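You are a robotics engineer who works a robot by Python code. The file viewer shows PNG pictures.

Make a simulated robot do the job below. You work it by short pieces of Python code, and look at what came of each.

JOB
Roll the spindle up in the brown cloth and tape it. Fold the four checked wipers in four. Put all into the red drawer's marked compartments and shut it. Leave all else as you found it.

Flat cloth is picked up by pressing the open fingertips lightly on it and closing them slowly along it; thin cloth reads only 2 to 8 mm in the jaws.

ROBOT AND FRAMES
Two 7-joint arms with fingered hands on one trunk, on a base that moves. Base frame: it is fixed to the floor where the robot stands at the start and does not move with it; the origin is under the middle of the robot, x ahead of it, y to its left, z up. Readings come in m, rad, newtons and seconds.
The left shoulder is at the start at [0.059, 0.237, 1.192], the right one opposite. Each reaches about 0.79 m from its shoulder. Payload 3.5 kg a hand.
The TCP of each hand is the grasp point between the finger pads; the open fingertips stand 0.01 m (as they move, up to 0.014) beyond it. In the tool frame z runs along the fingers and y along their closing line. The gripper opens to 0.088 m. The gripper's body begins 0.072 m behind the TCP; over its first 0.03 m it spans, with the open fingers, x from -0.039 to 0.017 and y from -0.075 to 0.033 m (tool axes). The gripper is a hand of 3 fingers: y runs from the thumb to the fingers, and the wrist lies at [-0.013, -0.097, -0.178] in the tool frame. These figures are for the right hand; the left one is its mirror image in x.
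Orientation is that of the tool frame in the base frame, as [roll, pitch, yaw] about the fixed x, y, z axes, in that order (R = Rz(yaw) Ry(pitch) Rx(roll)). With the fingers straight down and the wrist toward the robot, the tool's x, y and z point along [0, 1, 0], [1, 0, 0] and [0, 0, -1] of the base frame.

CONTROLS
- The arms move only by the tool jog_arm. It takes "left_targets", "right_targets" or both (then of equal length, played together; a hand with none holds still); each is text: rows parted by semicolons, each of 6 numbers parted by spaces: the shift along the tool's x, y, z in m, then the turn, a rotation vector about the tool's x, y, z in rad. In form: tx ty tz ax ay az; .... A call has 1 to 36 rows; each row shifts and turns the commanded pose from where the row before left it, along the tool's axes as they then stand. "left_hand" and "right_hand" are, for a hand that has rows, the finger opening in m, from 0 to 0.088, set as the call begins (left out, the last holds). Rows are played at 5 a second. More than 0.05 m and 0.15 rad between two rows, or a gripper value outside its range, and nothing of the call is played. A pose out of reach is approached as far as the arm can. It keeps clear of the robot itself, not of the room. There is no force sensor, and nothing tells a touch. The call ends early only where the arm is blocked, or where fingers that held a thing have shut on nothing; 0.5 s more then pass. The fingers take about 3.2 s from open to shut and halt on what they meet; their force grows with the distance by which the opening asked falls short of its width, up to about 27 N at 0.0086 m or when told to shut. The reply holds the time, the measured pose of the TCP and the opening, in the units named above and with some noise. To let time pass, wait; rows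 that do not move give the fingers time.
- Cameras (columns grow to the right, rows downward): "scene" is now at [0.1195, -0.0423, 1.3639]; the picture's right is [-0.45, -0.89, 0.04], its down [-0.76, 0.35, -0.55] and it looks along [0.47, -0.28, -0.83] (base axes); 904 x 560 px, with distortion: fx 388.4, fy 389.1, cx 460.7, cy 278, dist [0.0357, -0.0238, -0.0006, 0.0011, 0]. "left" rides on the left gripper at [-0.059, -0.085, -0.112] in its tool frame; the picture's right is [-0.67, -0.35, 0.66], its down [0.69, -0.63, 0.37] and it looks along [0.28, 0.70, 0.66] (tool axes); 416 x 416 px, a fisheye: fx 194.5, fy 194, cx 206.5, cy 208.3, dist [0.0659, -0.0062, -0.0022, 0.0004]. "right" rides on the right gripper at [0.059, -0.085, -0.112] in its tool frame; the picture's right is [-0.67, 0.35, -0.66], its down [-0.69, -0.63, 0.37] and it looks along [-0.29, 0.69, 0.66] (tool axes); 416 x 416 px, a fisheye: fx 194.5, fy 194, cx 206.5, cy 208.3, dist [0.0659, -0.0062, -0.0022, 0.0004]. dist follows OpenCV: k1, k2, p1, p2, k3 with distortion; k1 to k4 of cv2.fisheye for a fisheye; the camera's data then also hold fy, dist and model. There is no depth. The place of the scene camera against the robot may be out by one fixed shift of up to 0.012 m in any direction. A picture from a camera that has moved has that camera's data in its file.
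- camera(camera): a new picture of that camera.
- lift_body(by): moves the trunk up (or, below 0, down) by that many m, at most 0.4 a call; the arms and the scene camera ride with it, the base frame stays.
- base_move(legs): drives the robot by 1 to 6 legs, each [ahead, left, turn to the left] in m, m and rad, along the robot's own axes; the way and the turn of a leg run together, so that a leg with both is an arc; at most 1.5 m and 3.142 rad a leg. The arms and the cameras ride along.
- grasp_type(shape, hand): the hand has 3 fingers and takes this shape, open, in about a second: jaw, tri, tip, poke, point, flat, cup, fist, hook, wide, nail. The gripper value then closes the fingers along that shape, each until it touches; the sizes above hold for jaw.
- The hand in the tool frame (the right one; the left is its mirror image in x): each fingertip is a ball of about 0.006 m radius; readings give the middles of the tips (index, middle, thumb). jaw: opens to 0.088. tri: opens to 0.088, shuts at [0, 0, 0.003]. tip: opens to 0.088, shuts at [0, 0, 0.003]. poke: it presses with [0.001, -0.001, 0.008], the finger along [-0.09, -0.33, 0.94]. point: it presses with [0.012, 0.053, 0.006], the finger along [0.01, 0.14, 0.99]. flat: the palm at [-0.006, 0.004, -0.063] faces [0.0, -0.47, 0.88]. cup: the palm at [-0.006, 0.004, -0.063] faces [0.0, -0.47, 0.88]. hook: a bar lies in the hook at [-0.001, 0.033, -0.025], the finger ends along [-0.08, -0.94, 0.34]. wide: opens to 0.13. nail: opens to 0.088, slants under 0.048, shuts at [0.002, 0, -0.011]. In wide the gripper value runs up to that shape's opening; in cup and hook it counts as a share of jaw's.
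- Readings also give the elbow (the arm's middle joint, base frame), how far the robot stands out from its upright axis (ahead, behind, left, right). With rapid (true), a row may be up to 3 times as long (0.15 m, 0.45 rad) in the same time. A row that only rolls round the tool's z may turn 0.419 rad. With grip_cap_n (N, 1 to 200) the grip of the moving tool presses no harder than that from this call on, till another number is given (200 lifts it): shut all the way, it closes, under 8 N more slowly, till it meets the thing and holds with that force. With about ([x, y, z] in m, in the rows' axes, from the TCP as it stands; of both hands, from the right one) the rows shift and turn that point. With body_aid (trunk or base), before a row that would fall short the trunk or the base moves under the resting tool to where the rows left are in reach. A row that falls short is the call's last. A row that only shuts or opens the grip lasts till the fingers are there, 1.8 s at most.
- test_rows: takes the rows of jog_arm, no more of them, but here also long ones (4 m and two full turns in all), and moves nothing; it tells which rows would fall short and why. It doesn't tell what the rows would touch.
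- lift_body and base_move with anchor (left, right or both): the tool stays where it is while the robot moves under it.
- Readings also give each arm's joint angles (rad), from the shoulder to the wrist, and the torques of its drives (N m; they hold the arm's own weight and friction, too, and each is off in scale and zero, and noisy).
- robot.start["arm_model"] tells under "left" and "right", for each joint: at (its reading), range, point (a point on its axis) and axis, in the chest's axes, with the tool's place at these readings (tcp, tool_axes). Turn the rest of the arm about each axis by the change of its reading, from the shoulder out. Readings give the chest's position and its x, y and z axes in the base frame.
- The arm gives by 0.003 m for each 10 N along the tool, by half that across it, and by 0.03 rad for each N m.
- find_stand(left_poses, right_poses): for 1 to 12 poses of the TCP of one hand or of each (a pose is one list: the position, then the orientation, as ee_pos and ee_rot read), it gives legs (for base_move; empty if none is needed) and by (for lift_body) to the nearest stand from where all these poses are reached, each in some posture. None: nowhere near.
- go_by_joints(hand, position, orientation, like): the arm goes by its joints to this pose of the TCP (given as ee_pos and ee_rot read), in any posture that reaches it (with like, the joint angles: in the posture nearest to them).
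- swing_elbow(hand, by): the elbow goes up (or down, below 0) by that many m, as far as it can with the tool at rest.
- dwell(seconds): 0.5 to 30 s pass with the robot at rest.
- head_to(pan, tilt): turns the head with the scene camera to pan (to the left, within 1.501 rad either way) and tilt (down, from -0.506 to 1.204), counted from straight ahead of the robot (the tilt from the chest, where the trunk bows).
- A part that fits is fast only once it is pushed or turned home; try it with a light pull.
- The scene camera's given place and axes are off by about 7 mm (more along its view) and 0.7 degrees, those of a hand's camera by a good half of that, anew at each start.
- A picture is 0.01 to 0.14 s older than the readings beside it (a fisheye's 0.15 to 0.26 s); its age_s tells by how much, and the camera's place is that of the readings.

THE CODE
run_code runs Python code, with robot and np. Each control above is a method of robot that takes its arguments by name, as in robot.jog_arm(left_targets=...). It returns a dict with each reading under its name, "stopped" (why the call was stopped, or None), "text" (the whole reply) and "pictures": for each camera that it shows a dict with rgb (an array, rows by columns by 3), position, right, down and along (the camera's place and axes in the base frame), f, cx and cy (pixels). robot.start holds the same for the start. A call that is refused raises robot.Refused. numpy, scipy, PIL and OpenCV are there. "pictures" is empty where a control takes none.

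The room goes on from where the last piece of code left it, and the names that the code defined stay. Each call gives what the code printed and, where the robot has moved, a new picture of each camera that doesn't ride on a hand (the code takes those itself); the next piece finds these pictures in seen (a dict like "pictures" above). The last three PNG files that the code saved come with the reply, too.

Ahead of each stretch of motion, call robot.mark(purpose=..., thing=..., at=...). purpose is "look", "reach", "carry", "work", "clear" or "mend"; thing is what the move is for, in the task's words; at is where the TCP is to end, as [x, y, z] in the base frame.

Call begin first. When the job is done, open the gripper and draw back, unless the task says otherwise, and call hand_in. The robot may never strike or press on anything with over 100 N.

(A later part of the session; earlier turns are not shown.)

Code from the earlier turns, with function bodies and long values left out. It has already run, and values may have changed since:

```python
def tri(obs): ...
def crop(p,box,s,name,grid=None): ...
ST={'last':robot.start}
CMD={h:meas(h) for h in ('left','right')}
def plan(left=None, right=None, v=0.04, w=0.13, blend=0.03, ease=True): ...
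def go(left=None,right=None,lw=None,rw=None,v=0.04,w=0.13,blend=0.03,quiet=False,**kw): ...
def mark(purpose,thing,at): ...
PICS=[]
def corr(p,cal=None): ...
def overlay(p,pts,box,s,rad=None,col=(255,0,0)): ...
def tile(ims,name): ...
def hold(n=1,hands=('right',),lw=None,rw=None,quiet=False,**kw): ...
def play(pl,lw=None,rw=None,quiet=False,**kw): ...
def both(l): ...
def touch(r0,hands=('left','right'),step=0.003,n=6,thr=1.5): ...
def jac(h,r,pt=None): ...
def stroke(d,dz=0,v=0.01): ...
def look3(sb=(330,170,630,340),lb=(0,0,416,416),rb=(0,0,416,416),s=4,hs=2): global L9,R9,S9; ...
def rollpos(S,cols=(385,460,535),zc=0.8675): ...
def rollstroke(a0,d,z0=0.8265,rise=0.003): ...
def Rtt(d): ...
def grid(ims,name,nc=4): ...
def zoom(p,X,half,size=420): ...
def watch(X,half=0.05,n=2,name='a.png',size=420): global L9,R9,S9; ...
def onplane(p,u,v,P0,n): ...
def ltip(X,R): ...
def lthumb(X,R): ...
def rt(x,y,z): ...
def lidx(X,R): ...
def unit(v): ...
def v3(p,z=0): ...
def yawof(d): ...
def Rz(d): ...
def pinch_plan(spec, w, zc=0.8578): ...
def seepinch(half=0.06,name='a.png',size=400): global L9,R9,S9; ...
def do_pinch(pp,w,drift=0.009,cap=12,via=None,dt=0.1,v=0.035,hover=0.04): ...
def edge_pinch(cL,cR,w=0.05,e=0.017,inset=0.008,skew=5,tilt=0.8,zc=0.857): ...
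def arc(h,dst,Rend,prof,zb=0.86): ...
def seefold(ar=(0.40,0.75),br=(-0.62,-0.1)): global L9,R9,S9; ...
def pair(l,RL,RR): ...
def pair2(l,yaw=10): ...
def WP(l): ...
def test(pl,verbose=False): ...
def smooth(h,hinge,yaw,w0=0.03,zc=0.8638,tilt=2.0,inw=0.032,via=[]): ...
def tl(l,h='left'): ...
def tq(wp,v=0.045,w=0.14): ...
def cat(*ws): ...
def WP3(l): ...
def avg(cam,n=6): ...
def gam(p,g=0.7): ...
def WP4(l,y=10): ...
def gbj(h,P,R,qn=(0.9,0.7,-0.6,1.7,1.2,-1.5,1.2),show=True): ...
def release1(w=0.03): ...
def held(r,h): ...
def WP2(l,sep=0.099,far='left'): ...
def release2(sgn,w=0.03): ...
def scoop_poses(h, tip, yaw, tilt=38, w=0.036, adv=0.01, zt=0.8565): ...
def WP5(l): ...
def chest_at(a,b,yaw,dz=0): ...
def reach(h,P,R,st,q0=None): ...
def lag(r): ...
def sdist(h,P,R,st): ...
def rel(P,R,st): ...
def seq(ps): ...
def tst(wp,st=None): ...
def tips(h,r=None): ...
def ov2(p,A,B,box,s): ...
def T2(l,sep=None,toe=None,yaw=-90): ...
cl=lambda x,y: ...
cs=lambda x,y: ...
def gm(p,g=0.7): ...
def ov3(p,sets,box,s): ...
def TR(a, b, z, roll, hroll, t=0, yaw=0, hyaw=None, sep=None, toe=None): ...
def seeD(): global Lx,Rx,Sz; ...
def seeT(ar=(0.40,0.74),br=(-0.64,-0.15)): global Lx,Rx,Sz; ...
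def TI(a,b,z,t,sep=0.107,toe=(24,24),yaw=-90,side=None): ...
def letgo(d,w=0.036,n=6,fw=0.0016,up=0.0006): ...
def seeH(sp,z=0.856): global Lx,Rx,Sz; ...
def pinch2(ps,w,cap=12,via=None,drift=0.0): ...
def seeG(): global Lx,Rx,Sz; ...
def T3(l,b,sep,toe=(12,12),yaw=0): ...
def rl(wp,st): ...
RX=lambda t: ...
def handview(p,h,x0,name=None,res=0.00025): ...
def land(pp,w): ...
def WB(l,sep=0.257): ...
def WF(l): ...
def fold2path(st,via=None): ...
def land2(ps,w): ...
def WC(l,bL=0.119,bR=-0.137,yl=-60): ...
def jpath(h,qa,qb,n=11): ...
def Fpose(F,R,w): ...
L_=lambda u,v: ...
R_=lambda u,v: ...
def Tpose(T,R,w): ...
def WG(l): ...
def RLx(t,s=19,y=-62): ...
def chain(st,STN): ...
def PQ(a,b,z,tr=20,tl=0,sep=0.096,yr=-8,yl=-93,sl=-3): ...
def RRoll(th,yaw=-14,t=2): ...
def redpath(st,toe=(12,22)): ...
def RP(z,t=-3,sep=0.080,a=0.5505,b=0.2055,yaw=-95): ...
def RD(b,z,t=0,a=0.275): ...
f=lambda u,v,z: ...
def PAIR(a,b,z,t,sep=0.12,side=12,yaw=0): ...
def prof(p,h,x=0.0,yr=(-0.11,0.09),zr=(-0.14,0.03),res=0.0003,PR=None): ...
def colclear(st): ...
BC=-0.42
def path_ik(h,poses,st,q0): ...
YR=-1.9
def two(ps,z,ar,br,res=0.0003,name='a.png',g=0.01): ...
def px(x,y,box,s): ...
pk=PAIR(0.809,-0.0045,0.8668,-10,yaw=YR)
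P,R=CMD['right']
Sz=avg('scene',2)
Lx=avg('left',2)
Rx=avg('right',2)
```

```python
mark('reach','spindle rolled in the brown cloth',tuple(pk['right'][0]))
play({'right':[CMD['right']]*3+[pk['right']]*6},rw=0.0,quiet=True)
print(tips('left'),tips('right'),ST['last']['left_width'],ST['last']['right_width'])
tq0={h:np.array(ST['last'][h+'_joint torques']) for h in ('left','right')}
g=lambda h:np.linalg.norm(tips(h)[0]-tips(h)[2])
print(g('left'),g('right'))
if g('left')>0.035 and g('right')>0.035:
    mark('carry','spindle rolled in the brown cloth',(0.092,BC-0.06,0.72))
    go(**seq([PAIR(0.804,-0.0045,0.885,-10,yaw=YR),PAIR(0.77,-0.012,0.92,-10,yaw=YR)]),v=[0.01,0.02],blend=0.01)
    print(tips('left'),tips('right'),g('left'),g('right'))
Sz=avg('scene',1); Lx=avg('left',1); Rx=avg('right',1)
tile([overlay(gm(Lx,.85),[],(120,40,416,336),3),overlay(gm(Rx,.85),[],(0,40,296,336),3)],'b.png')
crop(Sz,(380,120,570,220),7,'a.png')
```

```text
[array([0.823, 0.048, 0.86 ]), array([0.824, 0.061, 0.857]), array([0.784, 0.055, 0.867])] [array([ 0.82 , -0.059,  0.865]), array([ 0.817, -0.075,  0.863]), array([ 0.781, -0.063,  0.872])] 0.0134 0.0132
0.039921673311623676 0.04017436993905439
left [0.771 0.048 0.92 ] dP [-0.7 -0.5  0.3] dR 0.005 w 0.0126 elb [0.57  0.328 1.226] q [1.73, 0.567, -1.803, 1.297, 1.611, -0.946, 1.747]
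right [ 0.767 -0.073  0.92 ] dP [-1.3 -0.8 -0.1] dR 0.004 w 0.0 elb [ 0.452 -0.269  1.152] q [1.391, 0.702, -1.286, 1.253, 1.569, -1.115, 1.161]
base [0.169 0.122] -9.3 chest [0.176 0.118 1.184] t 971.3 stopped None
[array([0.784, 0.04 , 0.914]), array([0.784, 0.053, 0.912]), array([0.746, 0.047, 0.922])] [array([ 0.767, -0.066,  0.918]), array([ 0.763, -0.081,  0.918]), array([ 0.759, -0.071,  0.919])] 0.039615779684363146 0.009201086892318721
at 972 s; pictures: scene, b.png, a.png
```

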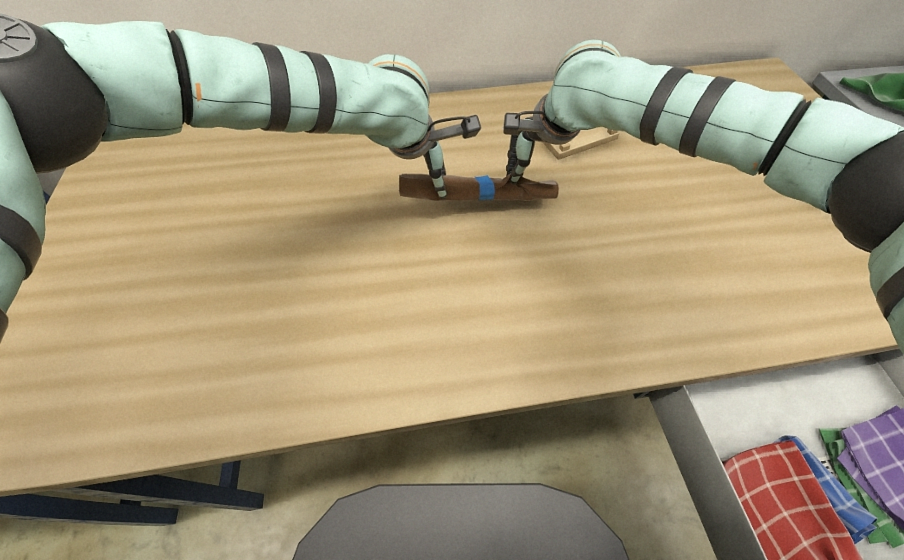

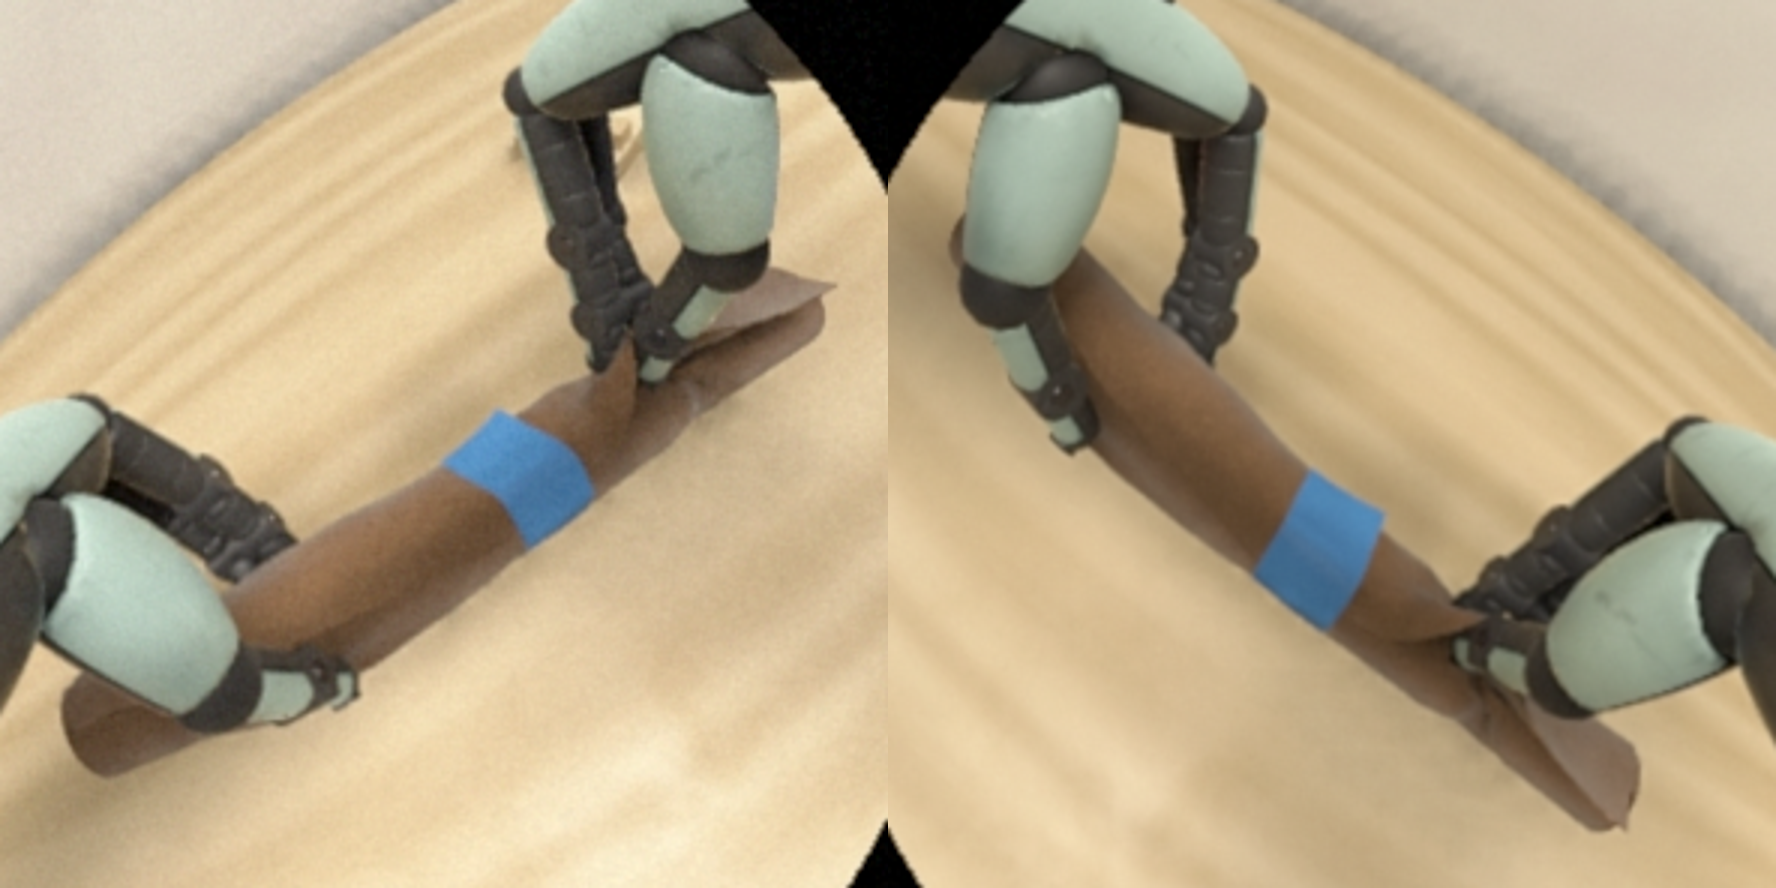

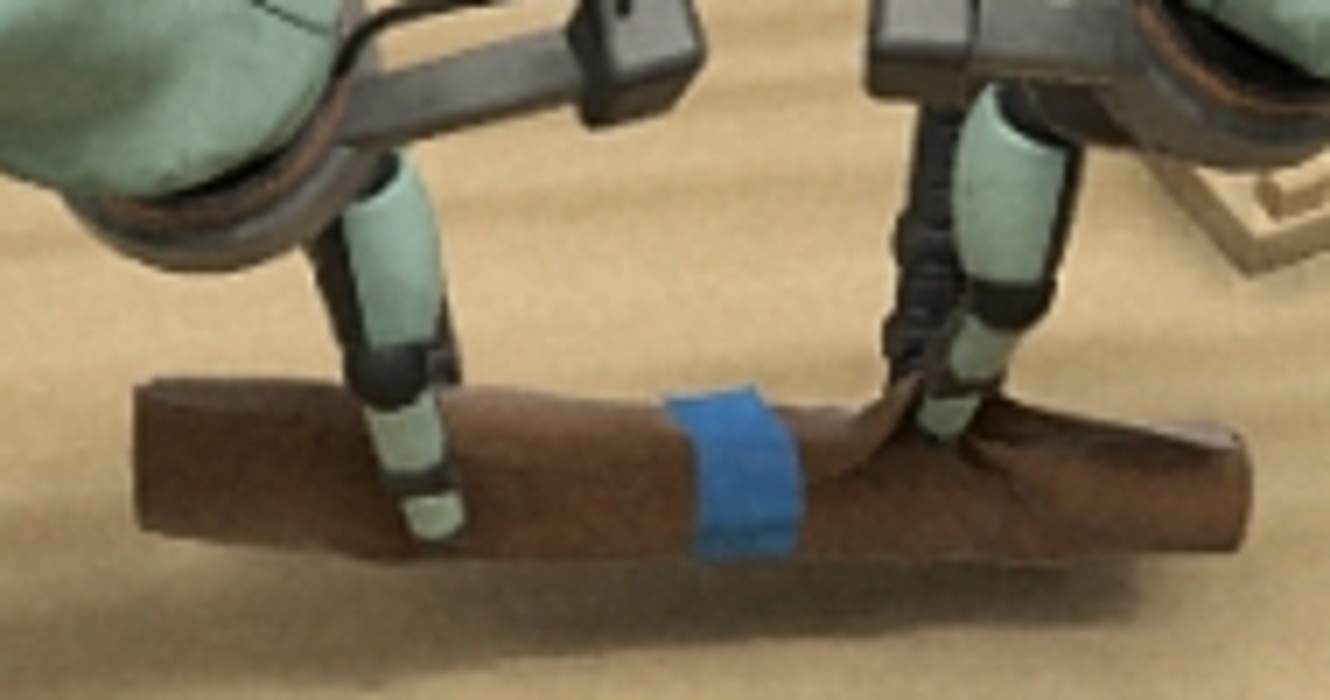

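```python
mark('mend','spindle rolled in the brown cloth',(0.768,-0.072,0.89))
a_=PAIR(0.77,-0.012,0.897,-10,yaw=YR); b_=PAIR(0.77,-0.012,0.8672,-10,yaw=YR); c_=PAIR(0.77,-0.012,0.889,-10,yaw=YR)
go(left=[a_['left'],b_['left']],right=[a_['right'],c_['right']],v=0.008,blend=0.005,quiet=True)
hold(1,('right',),rw=0.05)
print(tips('left'),tips('right'))
Sz=avg('scene',2); Lx=avg('left',2); Rx=avg('right',2)
tile([overlay(gm(Lx,.8),[],(120,40,416,336),3),overlay(gm(Rx,.8),[],(0,60,296,356),3)],'b.png')
crop(gm(Sz,.8),(385,135,575,235),7,'a.png')
```

```text
left [0.771 0.047 0.868] dP [-1.3 -0.5  0.8] dR 0.003 w 0.0112 elb [0.571 0.317 1.193] q [1.646, 0.501, -1.843, 1.216, 1.524, -0.853, 1.751]
right [ 0.766 -0.073  0.889] dP [-1.5 -0.6  0. ] dR 0.004 w 0.0515 elb [ 0.452 -0.263  1.134] q [1.344, 0.665, -1.293, 1.204, 1.52, -1.059, 1.129]
base [0.169 0.122] -9.3 chest [0.175 0.118 1.184] t 975.8 stopped None
[array([0.784, 0.04 , 0.862]), array([0.783, 0.055, 0.858]), array([0.746, 0.049, 0.869])] [array([ 0.797, -0.067,  0.881]), array([ 0.795, -0.082,  0.879]), array([ 0.735, -0.071,  0.892])]
at 976 s; pictures: scene, b.png, a.png
```

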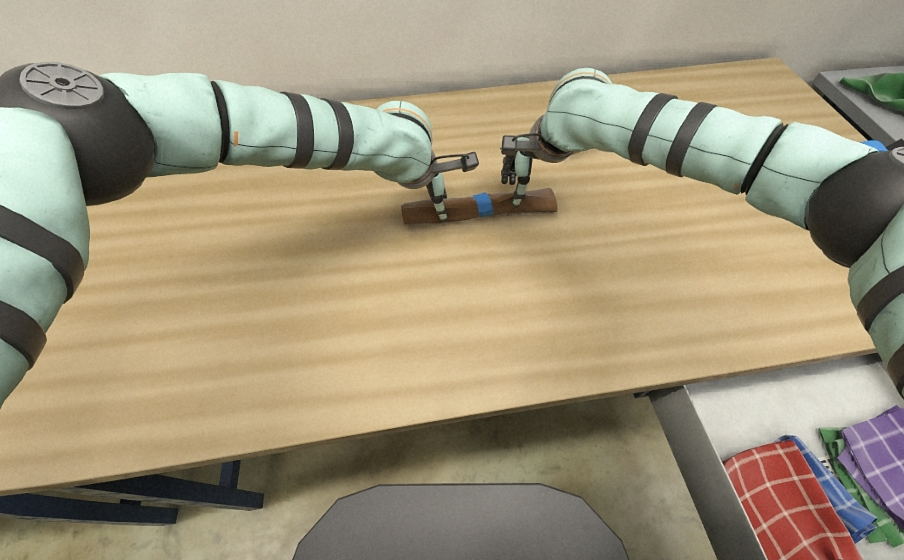

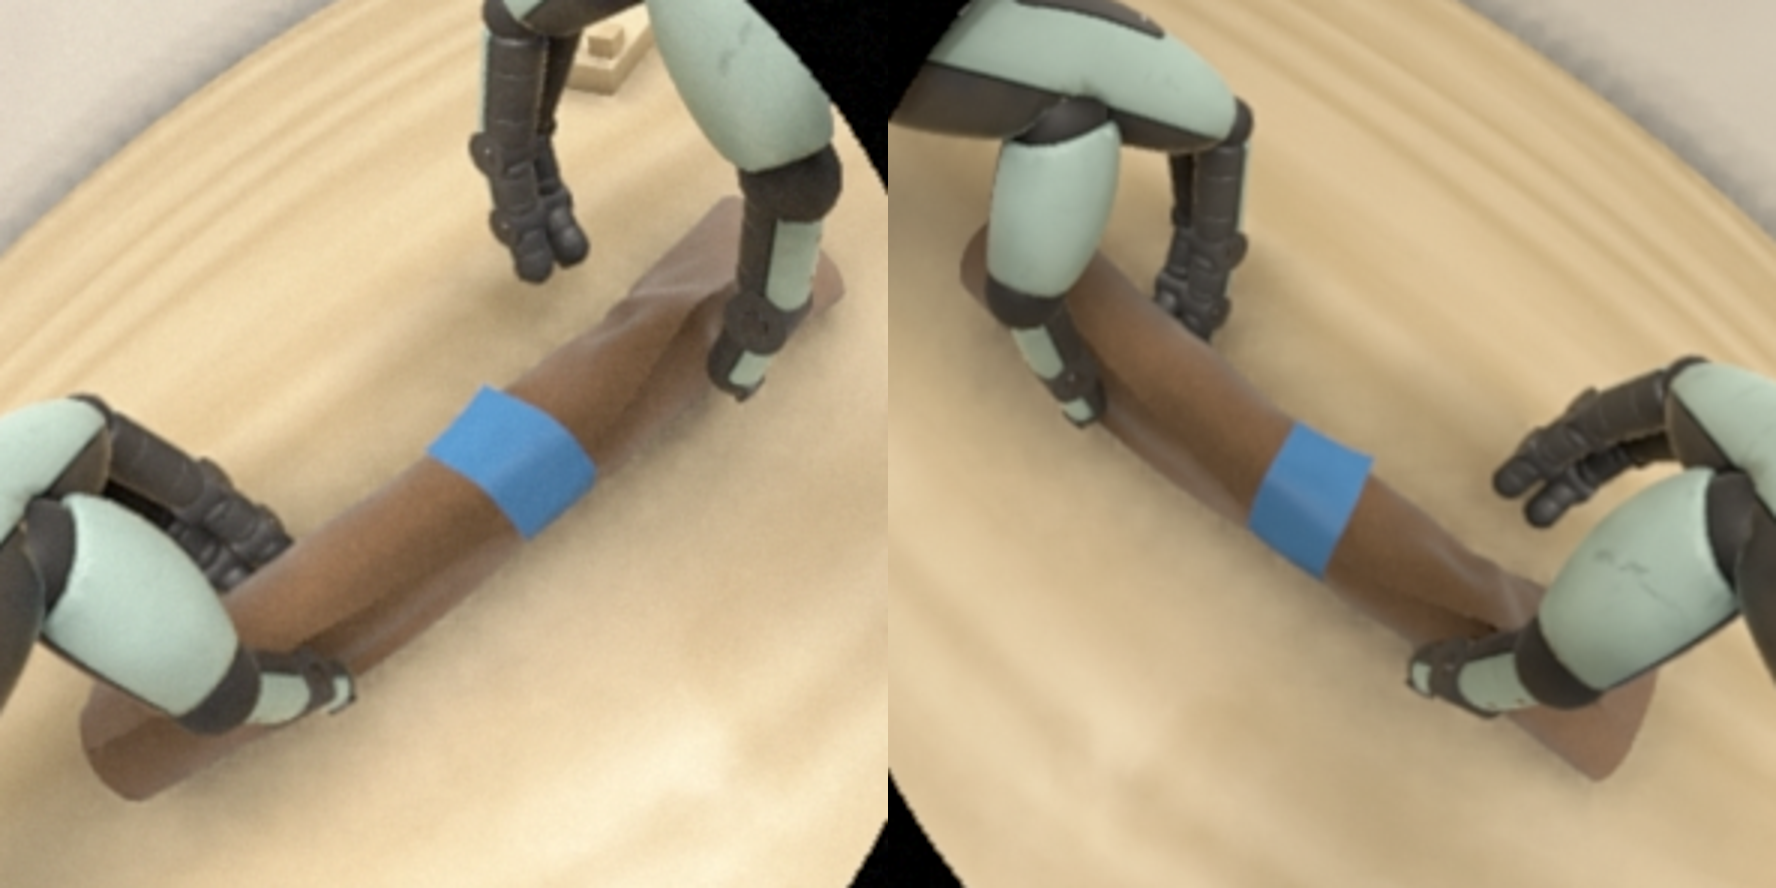

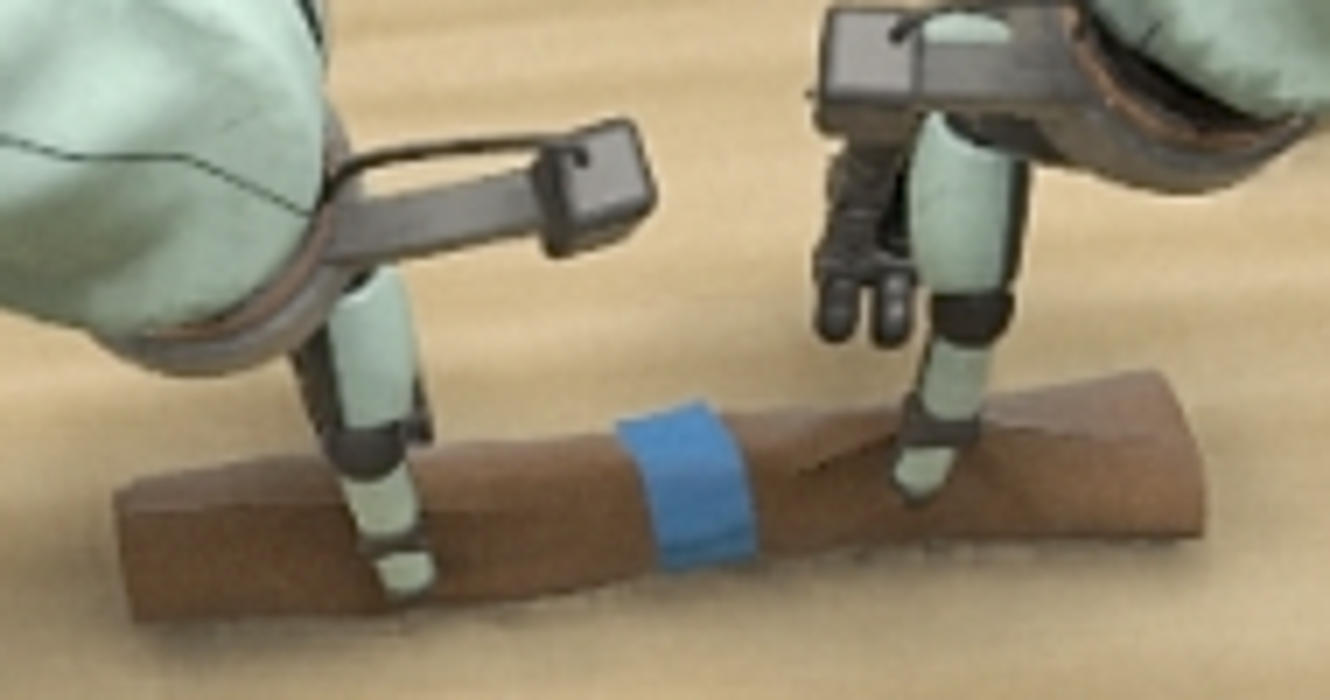

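```python
ps=[corr(PICS[i]) for i in (17,30,36,39)]
two(ps,0.863,(0.48,0.64),(-0.17,0.17),0.0004,'a.png',0.02)
two([gm(Sz,.75),gm(Lx,.75),gm(Rx,.75)],0.865,(0.725,0.805),(-0.18,0.15),0.00025,'c.png')
```

```text
at 976 s; pictures: a.png, c.png
```

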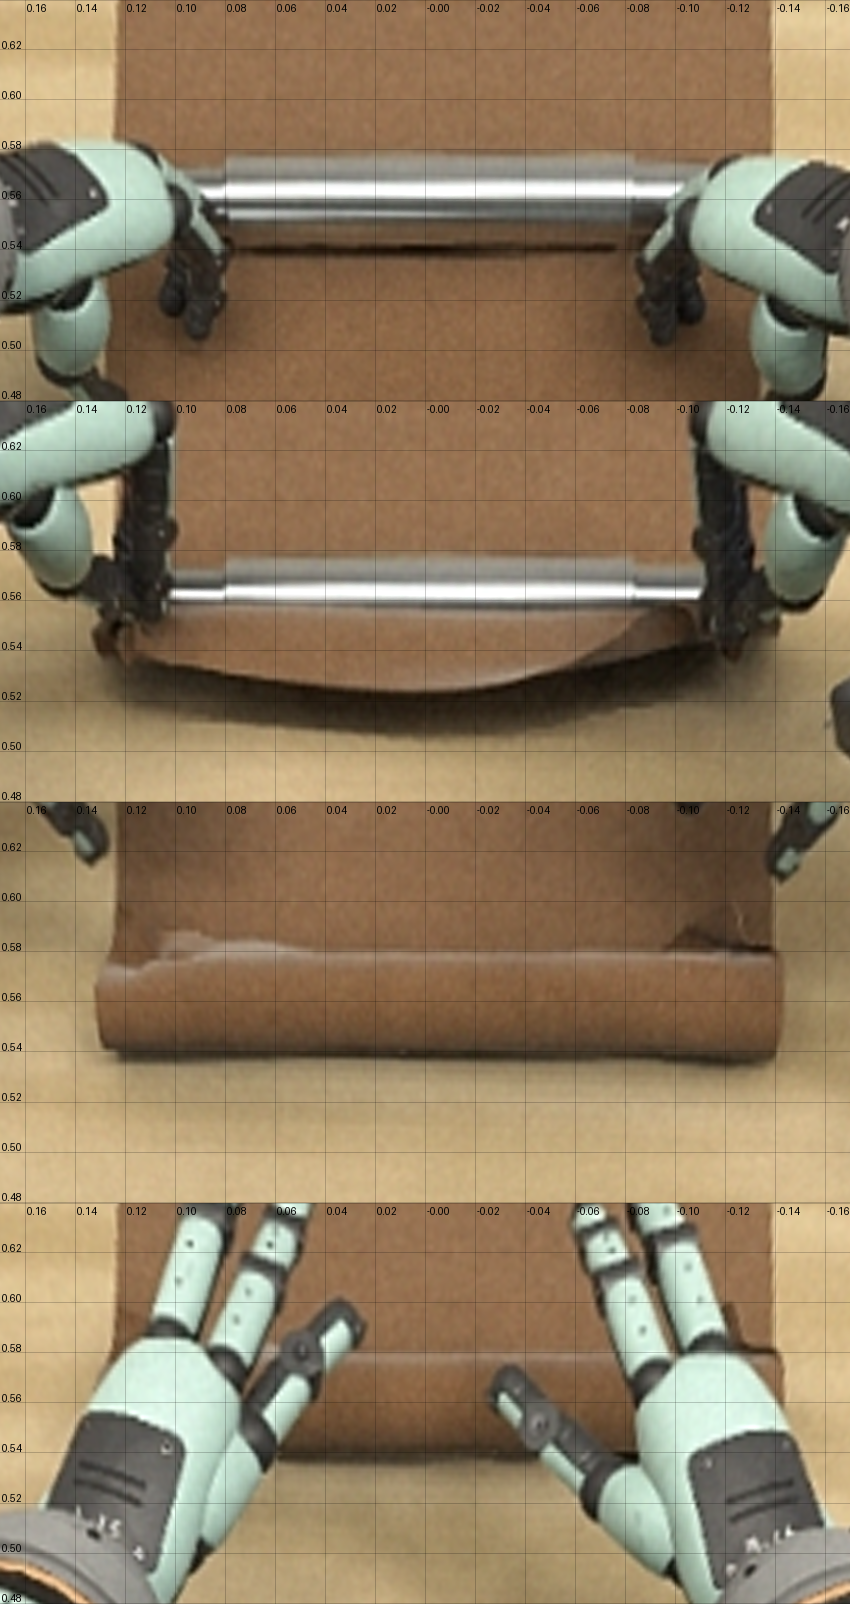

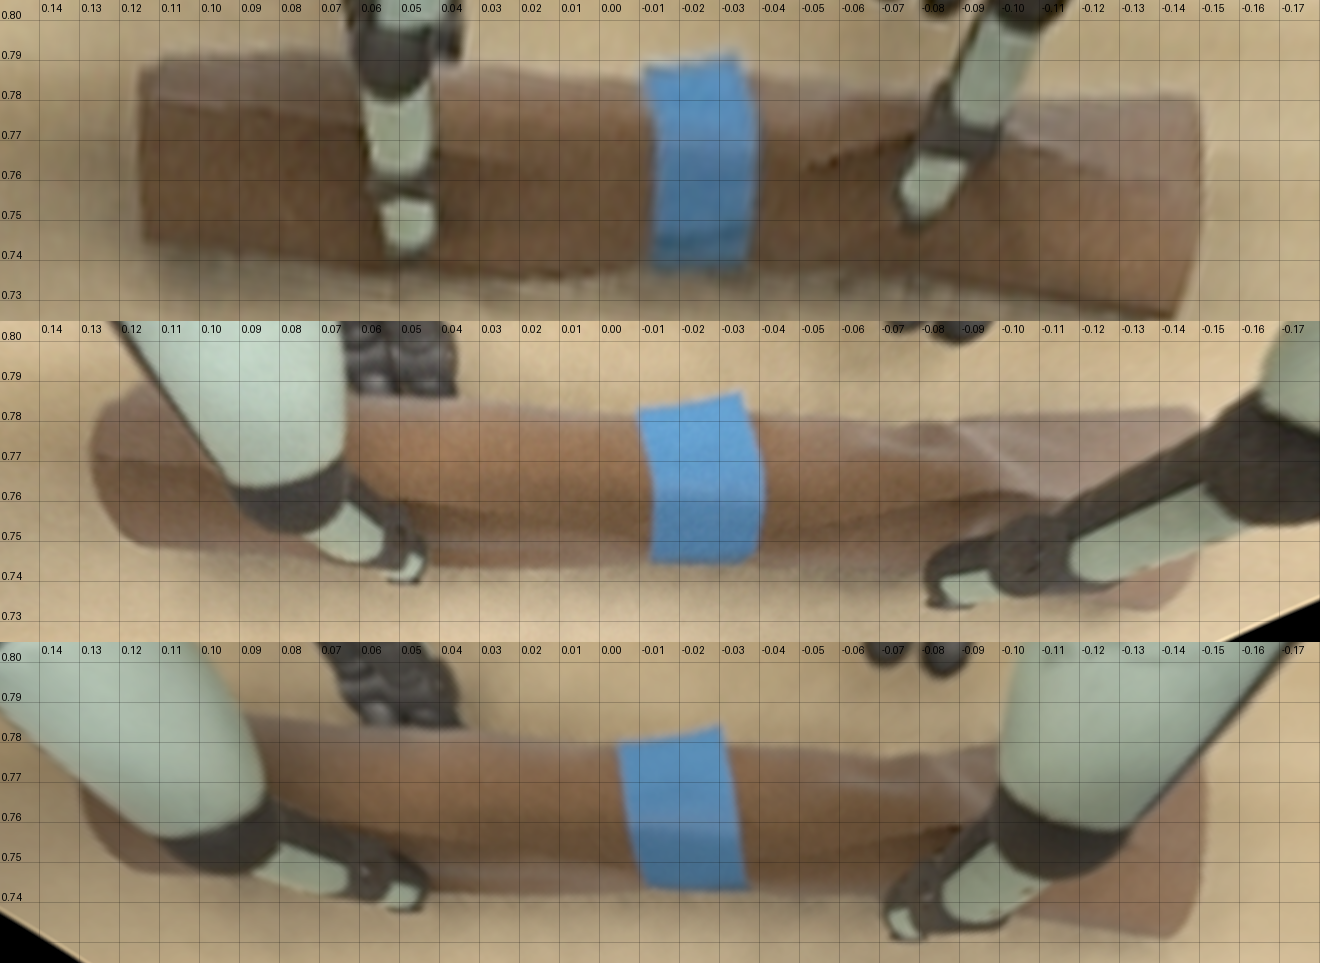

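```python
YR=-2.4; SEP=0.11; SD=13
def PR(a,b,z,t,yaw=None): return PAIR(a,b,z,t,SEP,SD,YR if yaw is None else yaw)
pk=PR(0.765,-0.009,0.8645,-3)
mark('mend','spindle rolled in the brown cloth',tuple(pk['right'][0]))
pl=plan(**seq([pk]),v=0.007,w=0.06)
n=len(pl['left']); print(n)
pl['left']=[CMD['left']]*3+pl['left']; pl['right']=pl['right']+[pl['right'][-1]]*3
play(pl,lw=0.044,rw=0.046,quiet=True)
print(tips('left'),tips('right'))
hold(1,('left','right'),lw=0.0,rw=0.0)
print(tips('left'),tips('right'),g('left'),g('right'))
Sz=avg('scene',1); Lx=avg('left',1); Rx=avg('right',1)
tile([overlay(gm(Lx,.8),[],(120,40,416,336),3),overlay(gm(Rx,.8),[],(0,60,296,356),3)],'b.png')
crop(gm(Sz,.8),(385,135,575,235),7,'a.png')
```

```text
5
[array([0.794, 0.039, 0.862]), array([0.793, 0.052, 0.858]), array([0.736, 0.046, 0.864])] [array([ 0.791, -0.059,  0.86 ]), array([ 0.79 , -0.073,  0.858]), array([ 0.733, -0.062,  0.863])]
left [0.765 0.045 0.864] dP [-1.9 -1.1 -0.9] dR 0.004 w 0.0162 elb [0.571 0.324 1.193] q [1.644, 0.524, -1.874, 1.344, 1.206, -0.846, 2.039]
right [ 0.762 -0.065  0.863] dP [-0.7 -0.7 -1.4] dR 0.004 w 0.0168 elb [ 0.441 -0.274  1.114] q [1.267, 0.682, -1.309, 1.311, 1.243, -0.925, 1.281]
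base [0.169 0.122] -9.3 chest [0.175 0.118 1.184] t 980.7 stopped None
[array([0.779, 0.038, 0.861]), array([0.779, 0.052, 0.857]), array([0.744, 0.047, 0.862])] [array([ 0.774, -0.059,  0.86 ]), array([ 0.774, -0.074,  0.856]), array([ 0.738, -0.063,  0.861])] 0.03617319449537186 0.03600624945755947
at 982 s; pictures: scene, b.png, a.png
```

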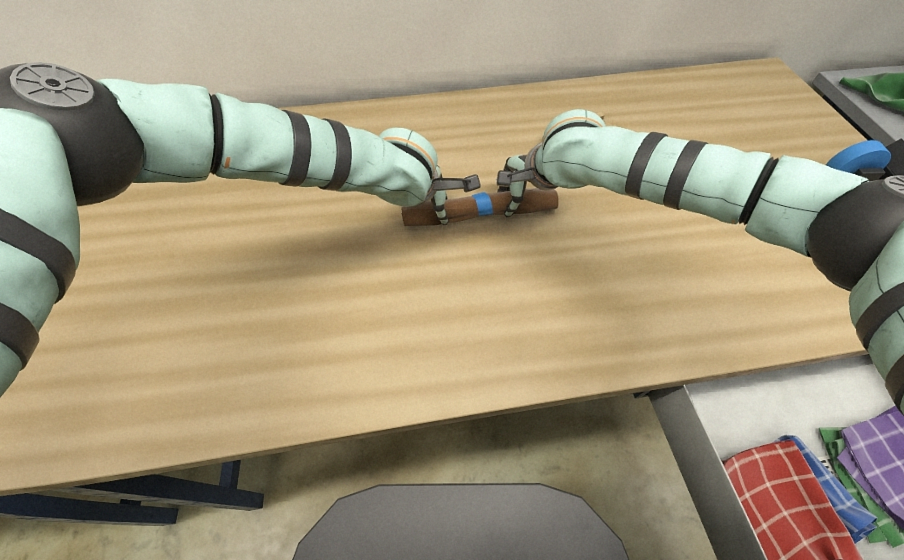

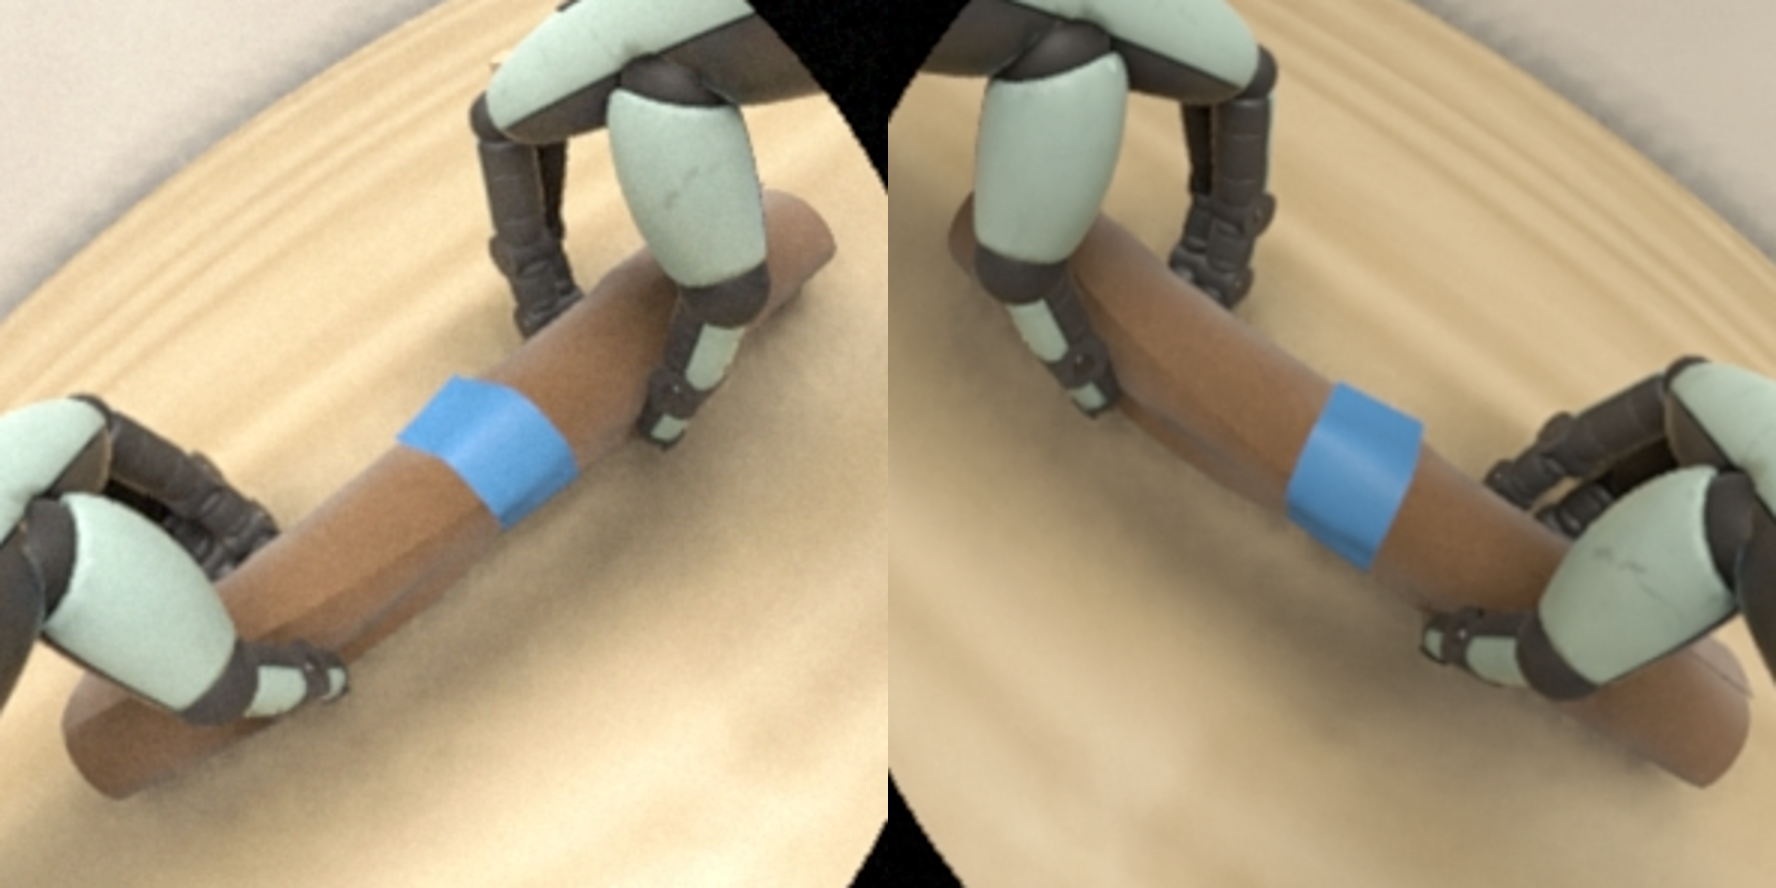

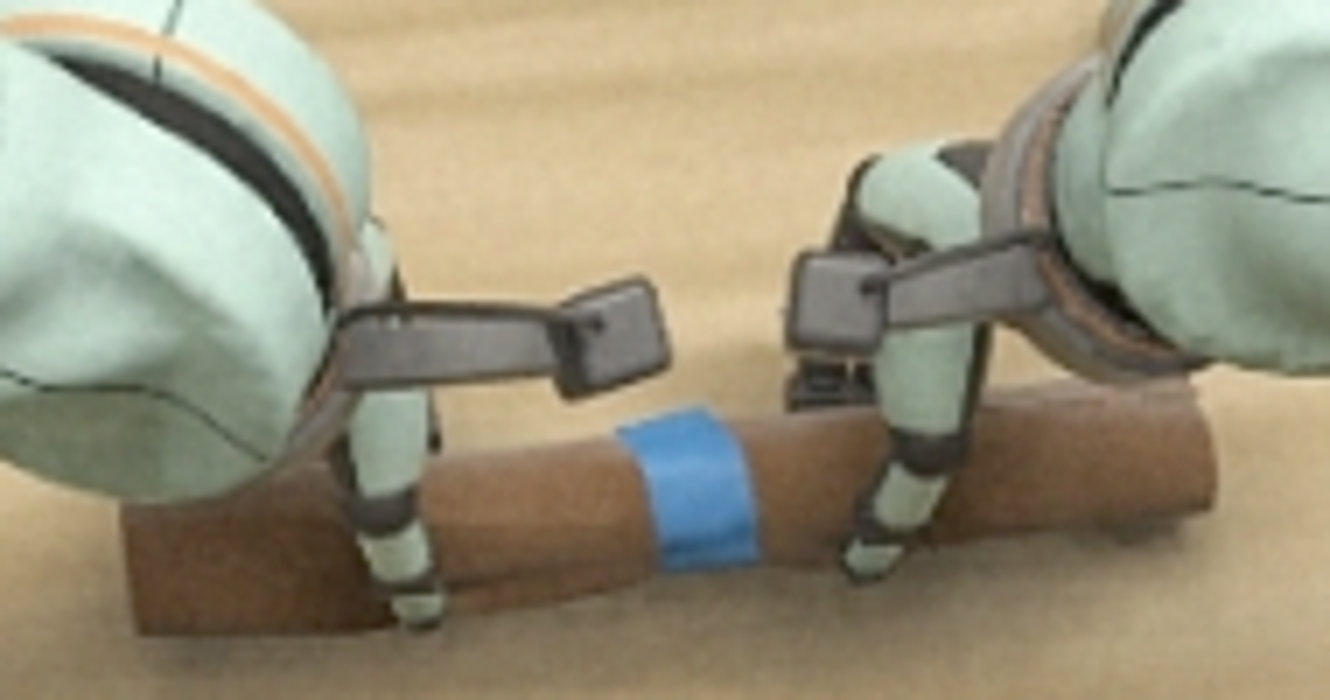

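```python
mark('carry','spindle rolled in the brown cloth',(0.092,BC-0.055,0.72))
go(**seq([PR(0.763,-0.009,0.885,-3),PR(0.73,-0.018,0.915,-4)]),v=[0.01,0.018],blend=0.01)
print(tips('left'),tips('right'),g('left'),g('right'))
Sz=avg('scene',1); Lx=avg('left',1); Rx=avg('right',1)
tile([overlay(gm(Lx,.8),[],(120,40,416,336),3),overlay(gm(Rx,.8),[],(0,60,296,356),3)],'b.png')
crop(gm(Sz,.8),(395,140,585,240),7,'a.png')
```

```text
left [0.731 0.036 0.915] dP [-0.9 -0.5  0.1] dR 0.007 w 0.0151 elb [0.569 0.332 1.239] q [1.777, 0.595, -1.871, 1.559, 1.288, -0.958, 2.157]
right [ 0.728 -0.073  0.914] dP [ 0.2 -0.6 -0.9] dR 0.010 w 0.0095 elb [ 0.424 -0.31   1.144] q [1.306, 0.846, -1.283, 1.58, 1.302, -1.061, 1.421]
base [0.169 0.122] -9.3 chest [0.176 0.118 1.183] t 983.7 stopped None
[array([0.745, 0.031, 0.911]), array([0.746, 0.045, 0.907]), array([0.71 , 0.038, 0.913])] [array([ 0.739, -0.067,  0.91 ]), array([ 0.734, -0.079,  0.908]), array([ 0.709, -0.071,  0.914])] 0.03599444401570888 0.030234582848122714
at 984 s; pictures: scene, b.png, a.png
```

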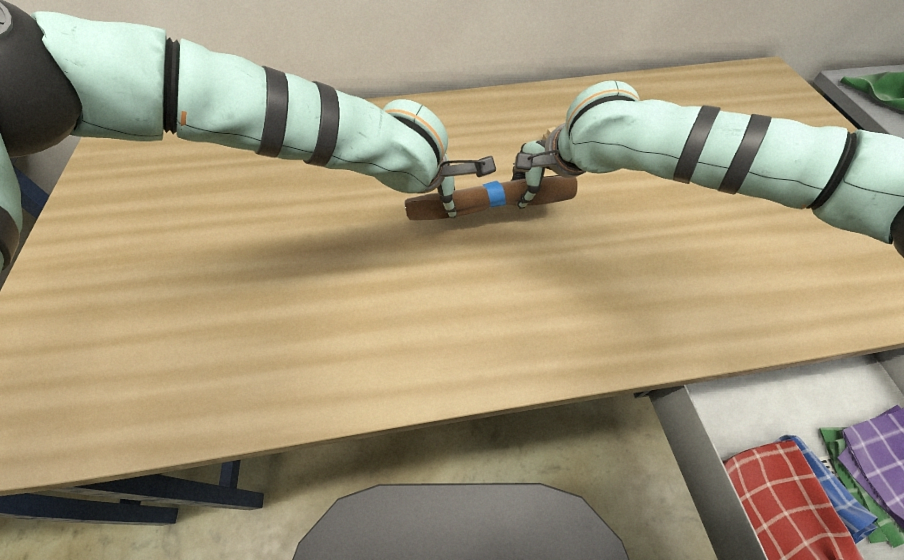

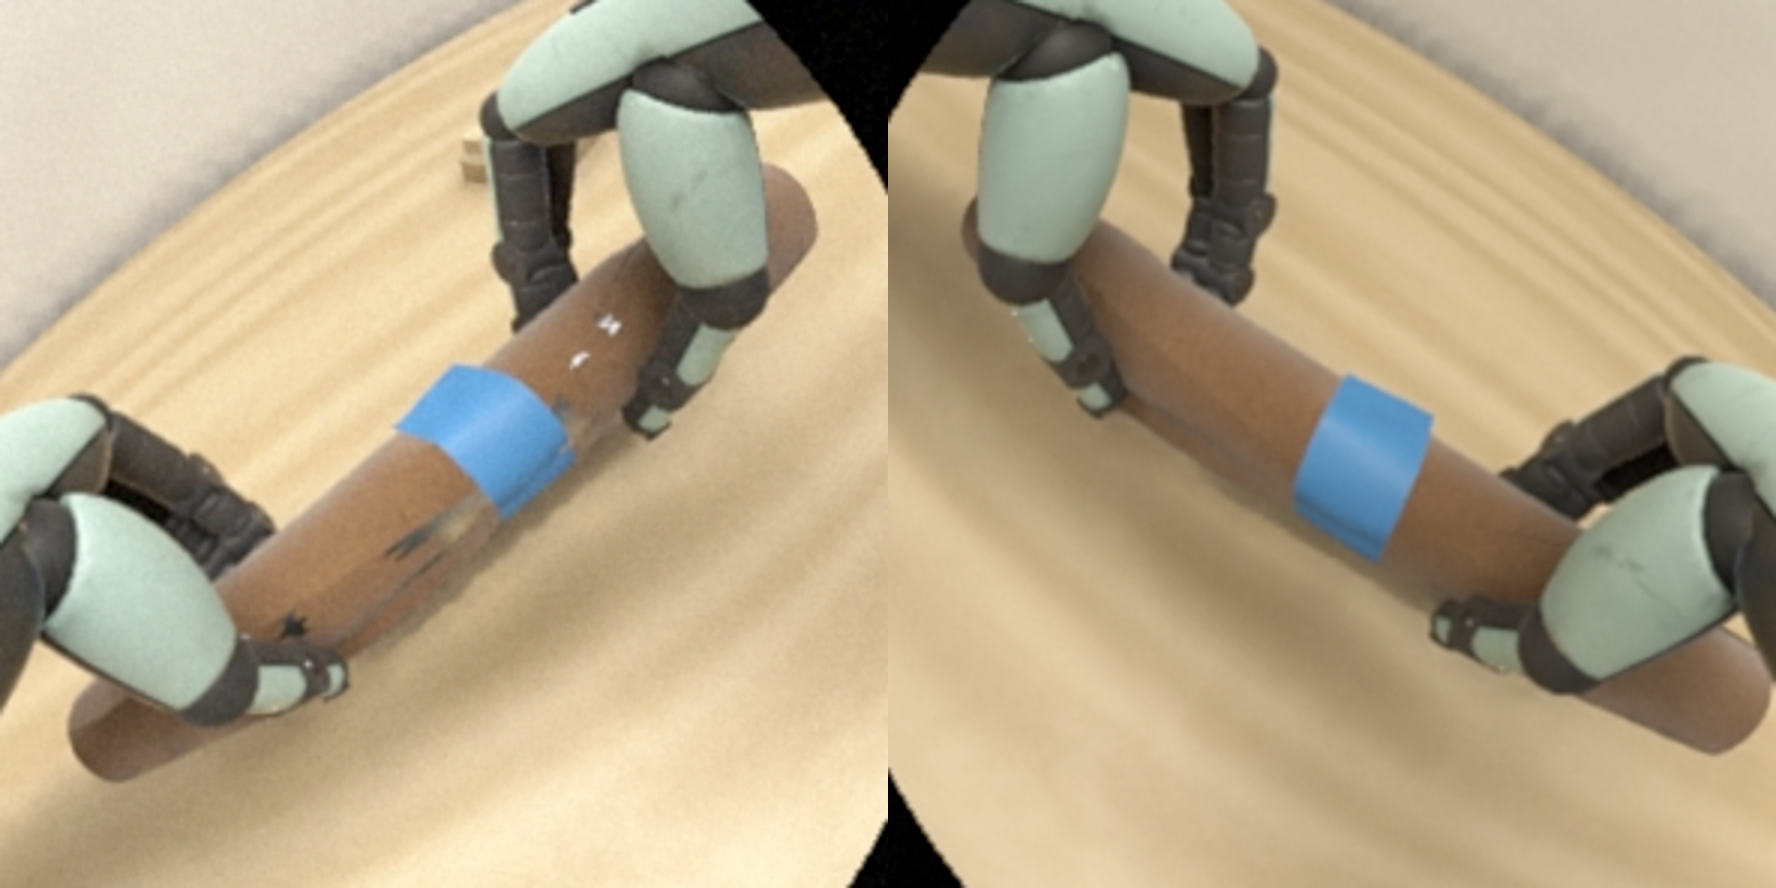

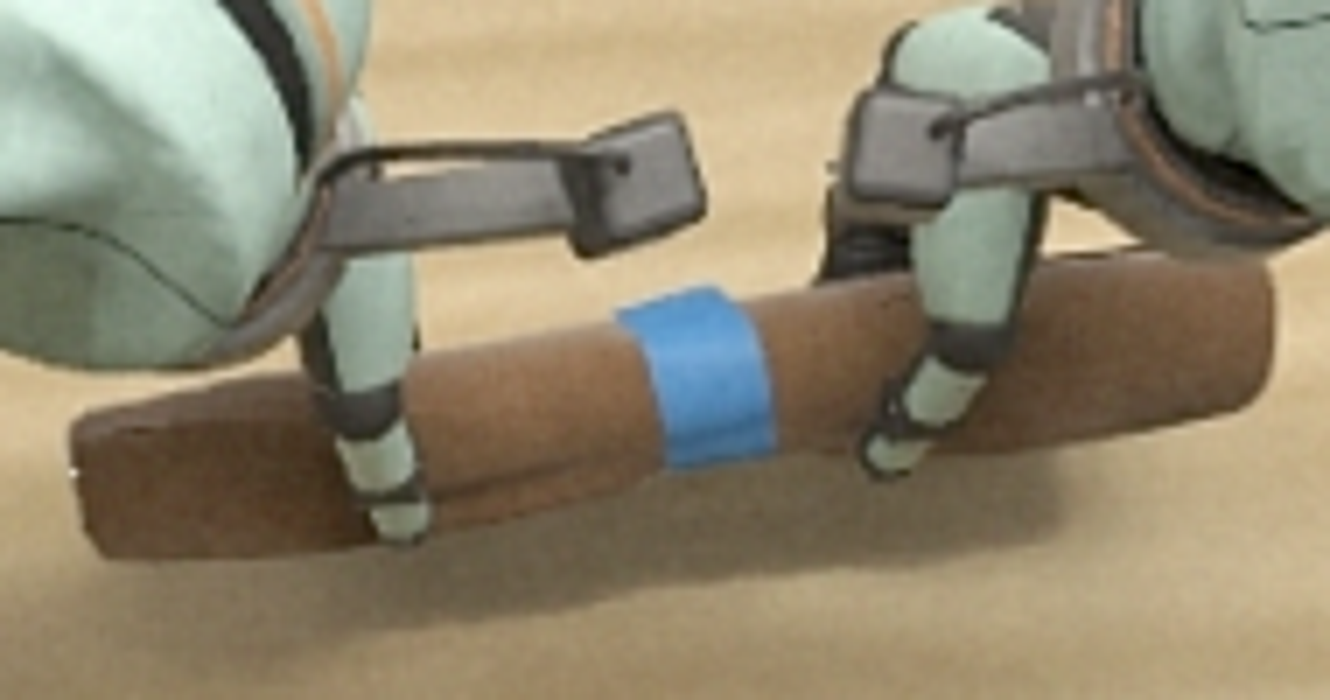

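```python
Sz=avg('scene',3); Lx=avg('left',2); Rx=avg('right',2)
tile([overlay(gm(Lx,.8),[],(120,40,416,336),3),overlay(gm(Rx,.8),[],(0,60,296,356),3)],'b.png')
crop(gm(Sz,.8),(395,160,585,240),8,'a.png')
two([gm(Sz,.75),gm(Lx,.75),gm(Rx,.75)],0.92,(0.685,0.765),(-0.18,0.15),0.00025,'c.png')
```

```text
at 984 s; pictures: b.png, a.png, c.png
```

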